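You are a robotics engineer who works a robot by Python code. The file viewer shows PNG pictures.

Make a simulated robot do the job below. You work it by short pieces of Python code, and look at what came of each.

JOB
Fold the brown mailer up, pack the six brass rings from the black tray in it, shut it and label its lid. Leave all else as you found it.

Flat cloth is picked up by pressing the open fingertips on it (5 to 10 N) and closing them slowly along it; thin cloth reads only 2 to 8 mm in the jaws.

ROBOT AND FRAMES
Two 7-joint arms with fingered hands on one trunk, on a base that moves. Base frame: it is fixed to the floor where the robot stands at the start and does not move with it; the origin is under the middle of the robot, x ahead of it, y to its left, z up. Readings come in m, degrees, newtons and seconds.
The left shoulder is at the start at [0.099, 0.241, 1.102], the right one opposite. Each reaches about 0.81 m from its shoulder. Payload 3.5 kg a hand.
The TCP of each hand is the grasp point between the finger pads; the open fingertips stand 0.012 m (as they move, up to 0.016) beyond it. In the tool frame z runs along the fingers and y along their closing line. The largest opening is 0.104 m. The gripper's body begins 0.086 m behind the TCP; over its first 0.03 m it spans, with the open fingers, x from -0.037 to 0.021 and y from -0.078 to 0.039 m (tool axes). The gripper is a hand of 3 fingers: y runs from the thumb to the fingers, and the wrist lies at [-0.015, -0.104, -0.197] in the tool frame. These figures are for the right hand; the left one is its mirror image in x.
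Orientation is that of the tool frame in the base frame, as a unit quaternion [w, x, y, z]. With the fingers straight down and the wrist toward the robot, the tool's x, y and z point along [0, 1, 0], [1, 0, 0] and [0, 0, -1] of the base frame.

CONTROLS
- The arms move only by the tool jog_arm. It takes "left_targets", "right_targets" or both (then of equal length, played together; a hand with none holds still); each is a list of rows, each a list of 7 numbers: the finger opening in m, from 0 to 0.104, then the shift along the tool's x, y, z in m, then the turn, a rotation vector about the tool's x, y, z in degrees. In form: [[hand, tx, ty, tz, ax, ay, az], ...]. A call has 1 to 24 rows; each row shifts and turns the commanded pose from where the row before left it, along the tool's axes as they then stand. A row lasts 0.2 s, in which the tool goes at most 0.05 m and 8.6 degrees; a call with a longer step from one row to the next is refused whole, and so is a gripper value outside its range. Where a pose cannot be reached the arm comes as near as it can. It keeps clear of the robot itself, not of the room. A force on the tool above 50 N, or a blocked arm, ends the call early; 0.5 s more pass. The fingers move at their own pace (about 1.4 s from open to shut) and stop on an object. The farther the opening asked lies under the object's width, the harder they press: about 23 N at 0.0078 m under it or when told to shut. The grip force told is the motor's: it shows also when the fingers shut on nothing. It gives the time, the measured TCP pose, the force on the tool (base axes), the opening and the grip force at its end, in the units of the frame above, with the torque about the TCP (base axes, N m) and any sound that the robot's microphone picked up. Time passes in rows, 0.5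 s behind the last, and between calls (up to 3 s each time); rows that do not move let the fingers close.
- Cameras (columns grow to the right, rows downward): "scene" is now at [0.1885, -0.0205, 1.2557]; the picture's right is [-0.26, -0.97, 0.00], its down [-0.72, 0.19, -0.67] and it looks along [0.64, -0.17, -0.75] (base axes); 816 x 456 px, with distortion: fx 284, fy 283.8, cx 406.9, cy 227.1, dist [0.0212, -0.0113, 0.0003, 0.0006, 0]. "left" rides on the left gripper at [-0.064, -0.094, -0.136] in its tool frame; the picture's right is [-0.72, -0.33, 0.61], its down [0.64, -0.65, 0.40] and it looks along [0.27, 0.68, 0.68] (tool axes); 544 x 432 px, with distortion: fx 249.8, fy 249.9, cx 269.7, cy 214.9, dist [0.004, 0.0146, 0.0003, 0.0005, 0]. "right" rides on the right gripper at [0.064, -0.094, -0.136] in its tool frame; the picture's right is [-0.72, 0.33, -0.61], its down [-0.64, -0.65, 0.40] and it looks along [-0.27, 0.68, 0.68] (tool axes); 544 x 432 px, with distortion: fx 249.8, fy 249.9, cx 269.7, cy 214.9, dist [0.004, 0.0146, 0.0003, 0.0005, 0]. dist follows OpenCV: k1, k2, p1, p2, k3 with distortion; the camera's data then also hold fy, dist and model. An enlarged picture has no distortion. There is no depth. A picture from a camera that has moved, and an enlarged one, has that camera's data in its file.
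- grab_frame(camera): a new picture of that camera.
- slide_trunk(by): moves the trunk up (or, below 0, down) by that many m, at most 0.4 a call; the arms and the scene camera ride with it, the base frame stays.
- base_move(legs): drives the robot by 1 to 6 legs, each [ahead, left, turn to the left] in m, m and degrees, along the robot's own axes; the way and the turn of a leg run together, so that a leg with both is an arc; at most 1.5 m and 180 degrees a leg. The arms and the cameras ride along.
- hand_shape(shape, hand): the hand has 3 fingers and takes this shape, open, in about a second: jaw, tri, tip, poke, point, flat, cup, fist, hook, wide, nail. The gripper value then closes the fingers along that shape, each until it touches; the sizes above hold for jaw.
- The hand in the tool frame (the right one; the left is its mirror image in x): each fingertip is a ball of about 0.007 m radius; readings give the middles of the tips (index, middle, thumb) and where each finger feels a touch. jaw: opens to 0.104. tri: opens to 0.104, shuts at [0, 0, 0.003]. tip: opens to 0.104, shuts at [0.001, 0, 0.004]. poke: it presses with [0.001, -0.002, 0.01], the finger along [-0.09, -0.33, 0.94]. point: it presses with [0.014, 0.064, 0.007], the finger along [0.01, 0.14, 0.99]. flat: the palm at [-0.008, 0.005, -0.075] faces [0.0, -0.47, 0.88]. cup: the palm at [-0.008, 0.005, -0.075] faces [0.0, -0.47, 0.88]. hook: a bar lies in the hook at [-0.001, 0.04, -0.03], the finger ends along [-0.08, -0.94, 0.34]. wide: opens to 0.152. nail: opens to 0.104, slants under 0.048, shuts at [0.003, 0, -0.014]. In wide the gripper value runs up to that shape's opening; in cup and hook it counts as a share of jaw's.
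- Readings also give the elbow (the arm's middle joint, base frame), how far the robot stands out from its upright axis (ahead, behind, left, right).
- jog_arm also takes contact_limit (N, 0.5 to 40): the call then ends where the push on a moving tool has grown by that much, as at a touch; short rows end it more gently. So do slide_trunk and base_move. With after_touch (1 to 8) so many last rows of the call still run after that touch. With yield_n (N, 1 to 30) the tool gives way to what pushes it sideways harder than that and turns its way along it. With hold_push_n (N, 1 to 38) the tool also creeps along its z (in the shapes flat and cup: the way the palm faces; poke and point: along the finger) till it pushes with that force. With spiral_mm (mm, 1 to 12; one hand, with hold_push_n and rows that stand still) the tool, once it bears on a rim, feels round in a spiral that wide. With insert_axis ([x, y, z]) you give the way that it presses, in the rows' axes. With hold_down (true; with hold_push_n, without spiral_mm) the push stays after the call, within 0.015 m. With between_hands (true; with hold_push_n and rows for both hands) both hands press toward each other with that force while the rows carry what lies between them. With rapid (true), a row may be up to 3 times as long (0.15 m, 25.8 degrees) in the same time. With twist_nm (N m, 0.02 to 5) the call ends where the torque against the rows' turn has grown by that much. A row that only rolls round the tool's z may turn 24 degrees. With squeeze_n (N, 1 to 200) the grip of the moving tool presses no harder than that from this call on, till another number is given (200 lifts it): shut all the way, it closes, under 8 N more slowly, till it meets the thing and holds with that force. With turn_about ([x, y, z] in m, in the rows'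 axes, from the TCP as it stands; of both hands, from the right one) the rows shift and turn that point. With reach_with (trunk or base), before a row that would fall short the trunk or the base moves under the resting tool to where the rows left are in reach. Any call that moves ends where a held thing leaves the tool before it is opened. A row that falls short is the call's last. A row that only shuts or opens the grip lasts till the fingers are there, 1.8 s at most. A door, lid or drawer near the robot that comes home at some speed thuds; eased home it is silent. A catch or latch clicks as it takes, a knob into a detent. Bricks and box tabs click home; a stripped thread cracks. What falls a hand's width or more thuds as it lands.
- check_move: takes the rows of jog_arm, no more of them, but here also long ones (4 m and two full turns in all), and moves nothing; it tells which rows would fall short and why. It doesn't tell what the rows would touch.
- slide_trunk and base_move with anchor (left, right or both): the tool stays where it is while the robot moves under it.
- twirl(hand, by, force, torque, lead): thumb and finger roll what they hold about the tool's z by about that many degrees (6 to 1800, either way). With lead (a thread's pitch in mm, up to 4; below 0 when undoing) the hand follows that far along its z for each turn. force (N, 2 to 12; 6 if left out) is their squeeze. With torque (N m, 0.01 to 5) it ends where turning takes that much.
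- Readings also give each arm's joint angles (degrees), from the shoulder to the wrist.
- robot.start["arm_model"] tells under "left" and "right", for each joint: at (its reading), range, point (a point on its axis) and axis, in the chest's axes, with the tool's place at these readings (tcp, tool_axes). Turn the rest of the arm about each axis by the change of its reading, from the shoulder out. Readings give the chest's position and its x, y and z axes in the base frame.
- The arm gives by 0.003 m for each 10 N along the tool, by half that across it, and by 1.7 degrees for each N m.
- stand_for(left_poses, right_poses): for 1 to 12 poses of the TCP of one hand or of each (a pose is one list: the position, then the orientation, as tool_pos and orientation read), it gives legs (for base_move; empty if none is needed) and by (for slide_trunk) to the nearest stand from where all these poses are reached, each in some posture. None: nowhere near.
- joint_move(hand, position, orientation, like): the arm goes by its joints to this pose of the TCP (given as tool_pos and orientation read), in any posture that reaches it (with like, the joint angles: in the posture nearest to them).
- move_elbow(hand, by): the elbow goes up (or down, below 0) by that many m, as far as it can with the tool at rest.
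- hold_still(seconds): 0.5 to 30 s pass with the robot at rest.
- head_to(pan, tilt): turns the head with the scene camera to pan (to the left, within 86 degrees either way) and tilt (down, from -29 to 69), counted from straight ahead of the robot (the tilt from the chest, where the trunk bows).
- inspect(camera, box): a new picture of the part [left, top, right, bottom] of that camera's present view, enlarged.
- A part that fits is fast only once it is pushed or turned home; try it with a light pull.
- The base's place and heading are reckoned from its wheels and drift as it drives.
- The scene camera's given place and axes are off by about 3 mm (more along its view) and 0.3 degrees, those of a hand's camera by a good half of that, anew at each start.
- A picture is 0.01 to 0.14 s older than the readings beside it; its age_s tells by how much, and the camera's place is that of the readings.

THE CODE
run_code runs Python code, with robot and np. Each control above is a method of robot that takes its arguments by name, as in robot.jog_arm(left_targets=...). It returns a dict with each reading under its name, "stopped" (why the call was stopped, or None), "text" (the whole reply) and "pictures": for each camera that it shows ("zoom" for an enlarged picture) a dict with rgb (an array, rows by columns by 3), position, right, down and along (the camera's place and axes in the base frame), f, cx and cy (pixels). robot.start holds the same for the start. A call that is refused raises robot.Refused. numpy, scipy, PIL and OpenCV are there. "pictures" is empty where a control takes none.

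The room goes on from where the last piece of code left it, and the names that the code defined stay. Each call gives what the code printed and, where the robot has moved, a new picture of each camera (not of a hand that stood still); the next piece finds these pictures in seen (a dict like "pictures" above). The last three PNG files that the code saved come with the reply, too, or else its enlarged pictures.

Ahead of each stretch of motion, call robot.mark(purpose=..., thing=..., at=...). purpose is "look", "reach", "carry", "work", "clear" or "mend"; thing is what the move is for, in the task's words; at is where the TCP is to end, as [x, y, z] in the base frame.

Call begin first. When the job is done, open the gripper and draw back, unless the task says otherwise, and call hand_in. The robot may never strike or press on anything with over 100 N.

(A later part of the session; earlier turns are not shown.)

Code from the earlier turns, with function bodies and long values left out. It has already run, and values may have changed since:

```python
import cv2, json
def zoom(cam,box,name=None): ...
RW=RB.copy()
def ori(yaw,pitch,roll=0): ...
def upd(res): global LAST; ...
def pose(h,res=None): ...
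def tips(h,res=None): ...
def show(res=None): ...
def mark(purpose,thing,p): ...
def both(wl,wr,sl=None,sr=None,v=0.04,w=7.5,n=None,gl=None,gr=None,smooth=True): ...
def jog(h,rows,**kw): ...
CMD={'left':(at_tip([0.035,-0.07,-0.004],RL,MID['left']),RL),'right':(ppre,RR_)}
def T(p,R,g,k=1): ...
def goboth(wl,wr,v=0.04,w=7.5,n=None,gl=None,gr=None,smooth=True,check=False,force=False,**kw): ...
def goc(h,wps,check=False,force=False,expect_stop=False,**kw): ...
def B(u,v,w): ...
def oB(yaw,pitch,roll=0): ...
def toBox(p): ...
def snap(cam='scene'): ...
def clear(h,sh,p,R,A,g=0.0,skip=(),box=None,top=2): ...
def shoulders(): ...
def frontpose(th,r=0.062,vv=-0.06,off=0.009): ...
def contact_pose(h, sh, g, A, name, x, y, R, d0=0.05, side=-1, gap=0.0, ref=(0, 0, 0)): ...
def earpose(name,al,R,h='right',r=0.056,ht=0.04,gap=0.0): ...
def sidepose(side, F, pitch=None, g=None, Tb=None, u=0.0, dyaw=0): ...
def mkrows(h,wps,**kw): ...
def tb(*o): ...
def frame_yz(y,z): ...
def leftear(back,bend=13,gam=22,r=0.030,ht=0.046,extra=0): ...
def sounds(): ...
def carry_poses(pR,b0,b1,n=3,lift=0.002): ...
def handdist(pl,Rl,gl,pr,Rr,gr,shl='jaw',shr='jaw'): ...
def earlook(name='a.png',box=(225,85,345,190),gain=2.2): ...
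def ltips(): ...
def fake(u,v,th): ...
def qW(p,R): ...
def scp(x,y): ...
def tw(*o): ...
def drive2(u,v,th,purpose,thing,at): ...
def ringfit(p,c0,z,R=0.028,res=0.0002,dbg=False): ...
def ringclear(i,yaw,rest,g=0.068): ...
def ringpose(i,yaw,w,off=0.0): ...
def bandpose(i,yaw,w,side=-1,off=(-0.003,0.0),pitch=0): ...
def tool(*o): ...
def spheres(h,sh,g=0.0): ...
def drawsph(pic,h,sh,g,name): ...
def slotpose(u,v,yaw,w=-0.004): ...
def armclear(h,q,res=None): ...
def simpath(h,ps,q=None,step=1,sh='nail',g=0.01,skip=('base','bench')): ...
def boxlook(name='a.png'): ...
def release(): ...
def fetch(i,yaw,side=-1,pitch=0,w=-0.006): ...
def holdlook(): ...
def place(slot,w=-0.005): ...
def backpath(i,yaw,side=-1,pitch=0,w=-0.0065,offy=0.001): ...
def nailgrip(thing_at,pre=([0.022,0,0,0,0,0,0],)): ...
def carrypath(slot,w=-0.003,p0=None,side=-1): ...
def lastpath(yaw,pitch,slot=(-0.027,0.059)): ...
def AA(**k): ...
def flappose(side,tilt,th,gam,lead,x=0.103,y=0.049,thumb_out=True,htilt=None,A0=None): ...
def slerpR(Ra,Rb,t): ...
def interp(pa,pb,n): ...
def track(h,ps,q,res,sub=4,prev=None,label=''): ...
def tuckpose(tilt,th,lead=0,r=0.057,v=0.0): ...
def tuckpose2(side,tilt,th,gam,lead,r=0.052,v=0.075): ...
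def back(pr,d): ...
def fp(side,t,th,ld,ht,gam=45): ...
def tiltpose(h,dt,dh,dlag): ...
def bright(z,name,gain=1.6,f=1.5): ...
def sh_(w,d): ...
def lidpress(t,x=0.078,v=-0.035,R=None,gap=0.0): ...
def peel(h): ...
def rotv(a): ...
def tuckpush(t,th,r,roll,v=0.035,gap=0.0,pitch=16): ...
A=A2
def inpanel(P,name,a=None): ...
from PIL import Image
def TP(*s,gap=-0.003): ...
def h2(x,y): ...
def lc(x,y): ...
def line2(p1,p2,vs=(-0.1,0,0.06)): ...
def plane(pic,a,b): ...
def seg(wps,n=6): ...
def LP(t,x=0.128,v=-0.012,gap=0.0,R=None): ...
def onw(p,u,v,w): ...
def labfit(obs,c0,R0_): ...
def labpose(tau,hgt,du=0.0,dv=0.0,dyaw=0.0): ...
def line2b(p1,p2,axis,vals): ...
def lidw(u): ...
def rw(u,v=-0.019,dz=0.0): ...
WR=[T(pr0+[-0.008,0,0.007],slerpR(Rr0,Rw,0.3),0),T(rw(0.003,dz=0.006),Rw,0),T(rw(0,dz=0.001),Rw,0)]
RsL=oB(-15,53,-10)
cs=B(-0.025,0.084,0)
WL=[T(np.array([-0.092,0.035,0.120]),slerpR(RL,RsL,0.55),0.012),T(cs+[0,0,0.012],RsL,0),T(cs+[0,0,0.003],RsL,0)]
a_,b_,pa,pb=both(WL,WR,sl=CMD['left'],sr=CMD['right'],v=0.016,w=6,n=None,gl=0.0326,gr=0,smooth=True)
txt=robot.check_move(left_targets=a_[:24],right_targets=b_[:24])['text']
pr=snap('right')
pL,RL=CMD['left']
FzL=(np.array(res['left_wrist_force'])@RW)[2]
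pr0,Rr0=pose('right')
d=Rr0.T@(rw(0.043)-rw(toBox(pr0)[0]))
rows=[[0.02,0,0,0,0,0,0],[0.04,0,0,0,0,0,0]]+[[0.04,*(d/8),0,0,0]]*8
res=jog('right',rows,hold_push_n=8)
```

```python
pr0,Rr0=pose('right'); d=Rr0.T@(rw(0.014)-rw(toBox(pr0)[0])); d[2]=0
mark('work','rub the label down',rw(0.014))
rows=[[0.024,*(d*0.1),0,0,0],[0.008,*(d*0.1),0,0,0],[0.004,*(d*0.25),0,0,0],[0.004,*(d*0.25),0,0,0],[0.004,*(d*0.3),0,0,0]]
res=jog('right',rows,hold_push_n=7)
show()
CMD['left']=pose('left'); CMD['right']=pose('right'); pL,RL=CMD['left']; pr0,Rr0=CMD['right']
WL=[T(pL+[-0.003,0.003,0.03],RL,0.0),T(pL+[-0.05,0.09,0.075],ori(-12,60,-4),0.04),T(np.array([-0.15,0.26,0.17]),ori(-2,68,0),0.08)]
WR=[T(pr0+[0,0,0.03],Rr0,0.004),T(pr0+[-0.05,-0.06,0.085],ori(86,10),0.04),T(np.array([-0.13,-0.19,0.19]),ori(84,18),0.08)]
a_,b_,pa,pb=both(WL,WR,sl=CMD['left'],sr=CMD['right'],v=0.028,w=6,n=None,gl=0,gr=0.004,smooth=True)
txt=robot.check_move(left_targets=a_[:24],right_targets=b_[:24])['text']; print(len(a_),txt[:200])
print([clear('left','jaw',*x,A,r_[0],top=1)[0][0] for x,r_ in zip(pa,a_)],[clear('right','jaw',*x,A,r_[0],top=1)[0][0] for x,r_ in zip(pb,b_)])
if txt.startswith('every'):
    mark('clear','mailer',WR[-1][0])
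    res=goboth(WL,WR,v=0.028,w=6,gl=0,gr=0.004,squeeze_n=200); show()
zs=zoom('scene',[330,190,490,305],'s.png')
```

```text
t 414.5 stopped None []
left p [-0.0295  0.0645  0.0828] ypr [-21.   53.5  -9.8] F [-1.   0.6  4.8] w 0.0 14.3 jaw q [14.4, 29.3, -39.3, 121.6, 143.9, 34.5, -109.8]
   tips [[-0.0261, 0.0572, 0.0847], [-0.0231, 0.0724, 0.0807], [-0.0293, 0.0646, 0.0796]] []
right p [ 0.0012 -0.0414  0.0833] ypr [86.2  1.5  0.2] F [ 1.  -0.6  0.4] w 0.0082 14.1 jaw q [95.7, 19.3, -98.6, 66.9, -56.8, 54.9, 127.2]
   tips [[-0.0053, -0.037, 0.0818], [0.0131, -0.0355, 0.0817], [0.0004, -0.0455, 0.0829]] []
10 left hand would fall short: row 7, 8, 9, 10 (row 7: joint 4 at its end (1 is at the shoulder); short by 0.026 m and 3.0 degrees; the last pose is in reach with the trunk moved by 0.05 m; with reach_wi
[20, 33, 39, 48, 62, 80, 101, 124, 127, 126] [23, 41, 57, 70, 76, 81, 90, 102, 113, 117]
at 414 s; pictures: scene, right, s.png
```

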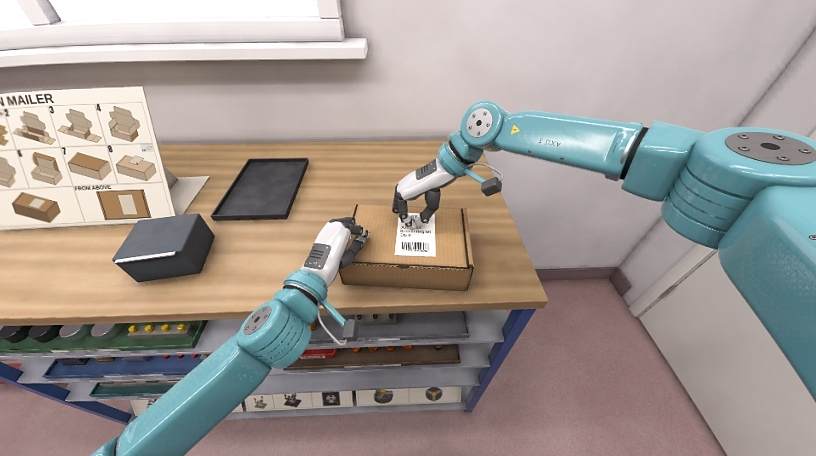

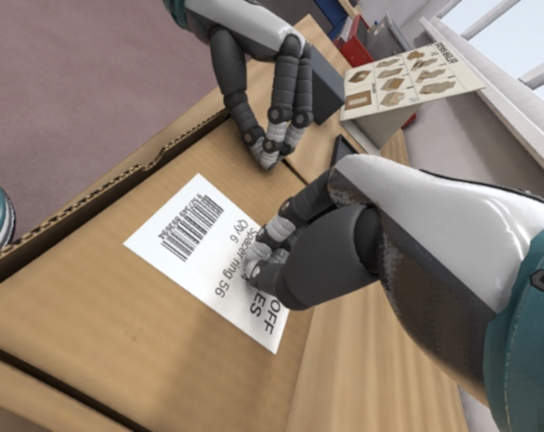

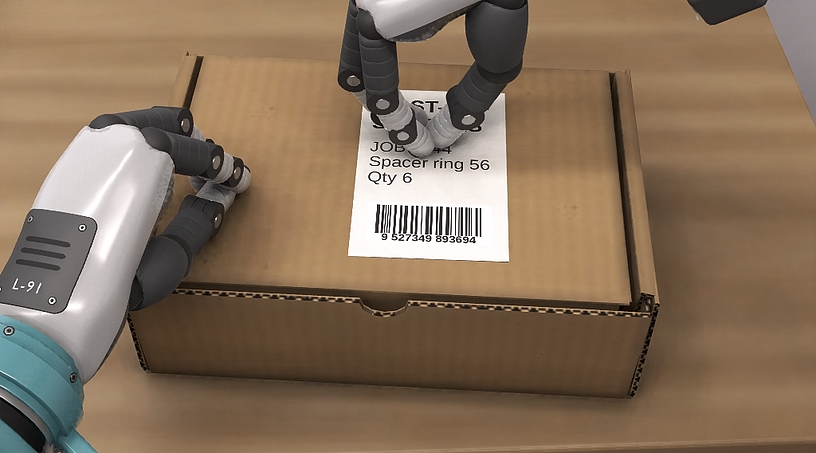

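```python
WL=[T(pL+[-0.003,0.003,0.028],RL,0.0),T(pL+[-0.04,0.09,0.052],ori(-14,63,-5),0.04),T(np.array([-0.12,0.26,0.13]),ori(-6,75,0),0.08)]
WR=[T(pr0+[0,0,0.03],Rr0,0.014),T(pr0+[-0.05,-0.06,0.085],ori(86,10),0.045),T(np.array([-0.13,-0.20,0.19]),ori(84,18),0.08)]
a_,b_,pa,pb=both(WL,WR,sl=CMD['left'],sr=CMD['right'],v=0.028,w=6,n=None,gl=0,gr=0.008,smooth=True)
txt=robot.check_move(left_targets=a_[:24],right_targets=b_[:24])['text']; print(len(a_),txt[:200])
print([clear('left','jaw',*x,A,r_[0],top=1)[0][0] for x,r_ in zip(pa,a_)],[clear('right','jaw',*x,A,r_[0],top=1)[0][0] for x,r_ in zip(pb,b_)])
if txt.startswith('every'):
    mark('clear','mailer',WR[-1][0])
    res=goboth(WL,WR,v=0.028,w=6,gl=0,gr=0.008); show()
zs=zoom('scene',[330,190,490,305],'s.png')
```

```text
10 every row is in reach
left fingertips at the last pose, as now bent (base frame): [[0.593, -0.09, 1.037], [0.595, -0.074, 1.035], [0.591, -0.083, 1.032]]
right fingertips at the last pose, as now bent
[18, 26, 27, 32, 46, 63, 83, 93, 87, 80] [23, 42, 58, 71, 76, 82, 92, 105, 113, 119]
t 417.0 stopped None []
left p [-0.1181  0.2592  0.1277] ypr [-6.5 74.7 -0. ] F [ 0.5 -0.3 -0.1] w 0.0686 0.0 jaw q [-28.6, 35.7, -4.1, 132.1, 69.1, 30.4, -47.4]
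   tips [[-0.1038, 0.2517, 0.1686], [-0.1015, 0.268, 0.1664], [-0.1264, 0.2602, 0.0853]] []
right p [-0.1305 -0.2016  0.19  ] ypr [83.7 18.   0. ] F [-0.   0.1  0.5] w 0.0769 0.1 jaw q [97.9, 67.8, -88.2, 109.3, -44.6, 56.5, 122.7]
   tips [[-0.132, -0.156, 0.2009], [-0.1144, -0.158, 0.1996], [-0.1347, -0.2437, 0.1724]] []
at 417 s; pictures: scene, right, left, s.png
```

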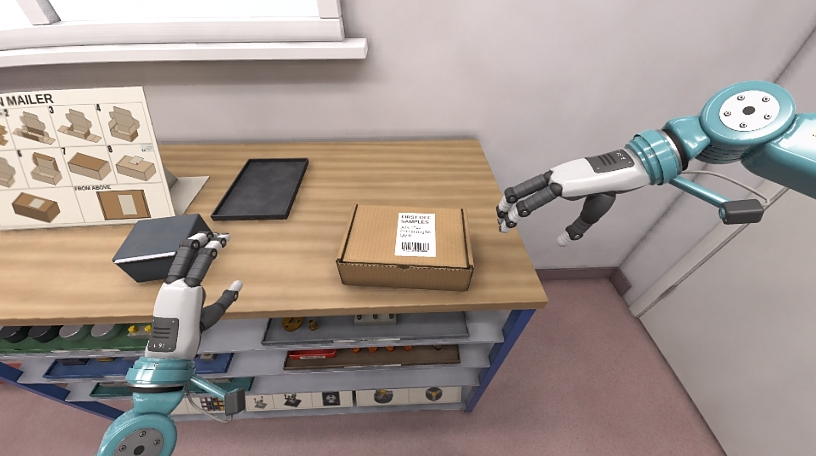

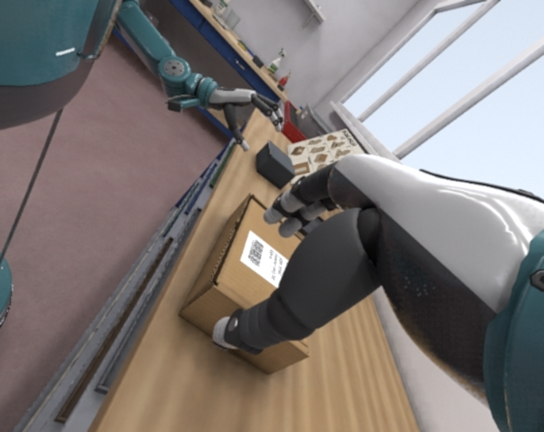

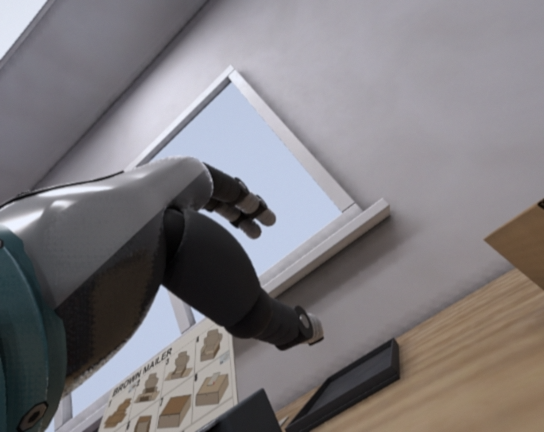

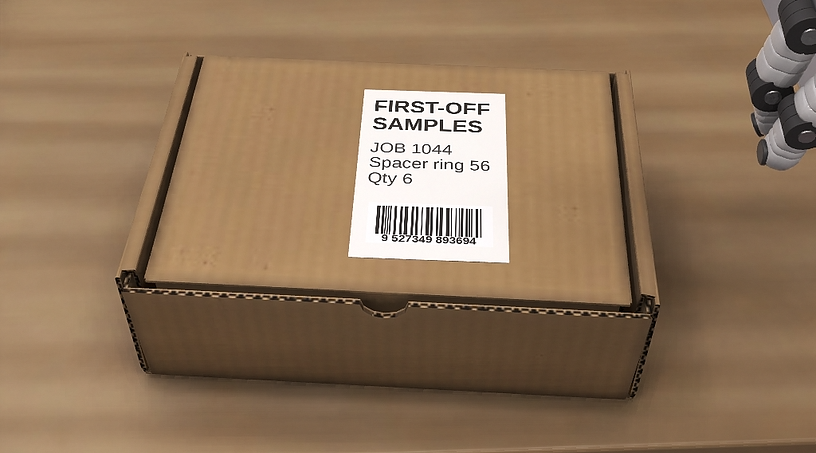

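```python
upd(robot.hold_still(seconds=2.0))
zs2=zoom('scene',[330,190,490,305],'s.png')
Hh=cv2.getPerspectiveTransform(np.float32([(204,58),(610,74),(631,304),(145,282)]),np.float32([(0.0775,0.1115),(0.0775,-0.1115),(-0.0765,-0.1115),(-0.0765,0.1115)]))
Q=cv2.perspectiveTransform(np.float32([[(364,89),(504,93),(509,263),(348,256)]]),Hh)[0]; print(Q.round(4),Q.mean(0),np.degrees(np.arctan2(*(Q[0]+Q[1]-Q[2]-Q[3])[[1,0]])))
print(np.abs(zs2['rgb'].astype(float)-zs['rgb'])[40:410,100:680].mean())
zt=zoom('scene',[90,140,330,300],'t.png')
```

```text
[[ 0.0579  0.0214]
 [ 0.0591 -0.0537]
 [-0.056  -0.0561]
 [-0.0561  0.0196]] [ 0.0012 -0.0172] 1.0630289
3.698148493320907
at 419 s; pictures: scene, left, s.png, t.png
```

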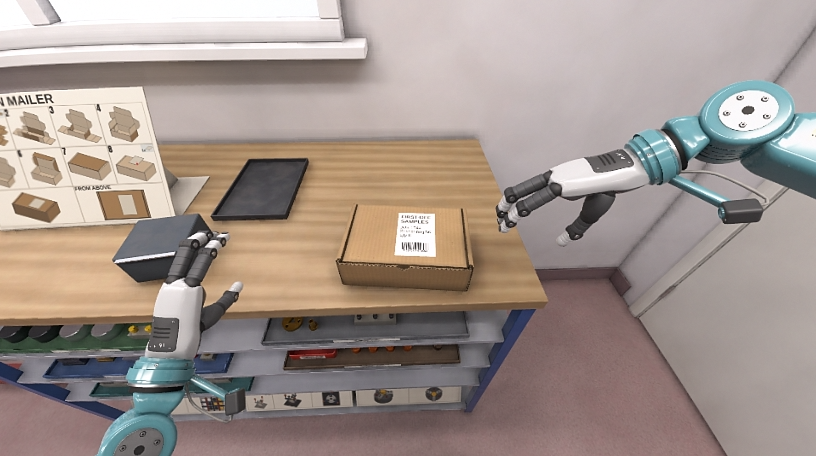

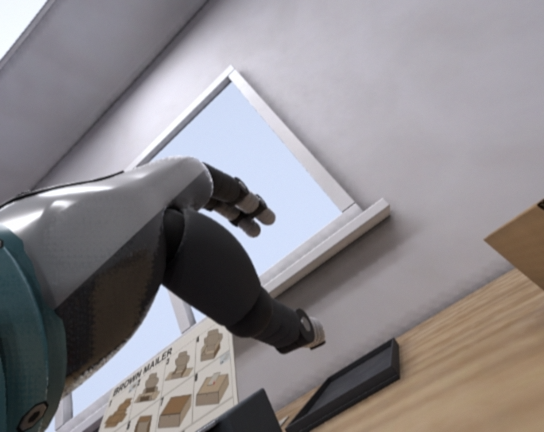

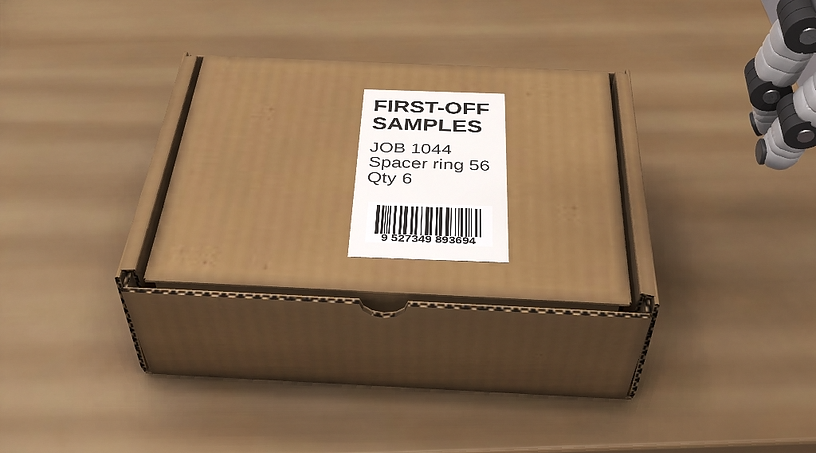

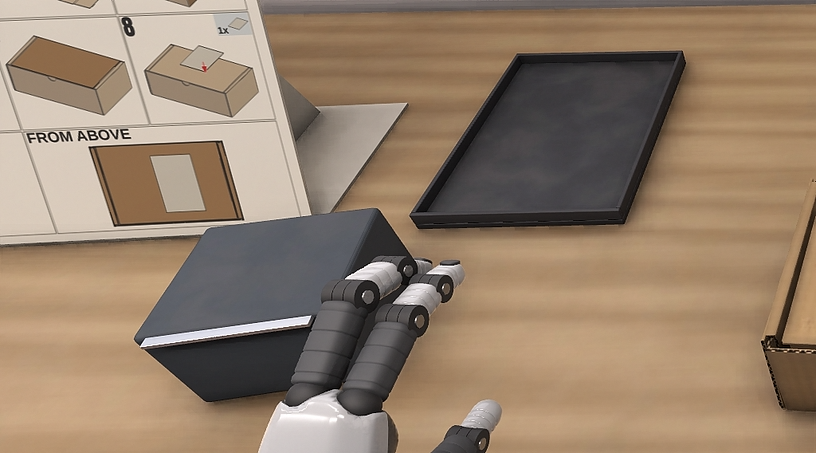

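Request:
hand_in()

```text
Handed in.
```

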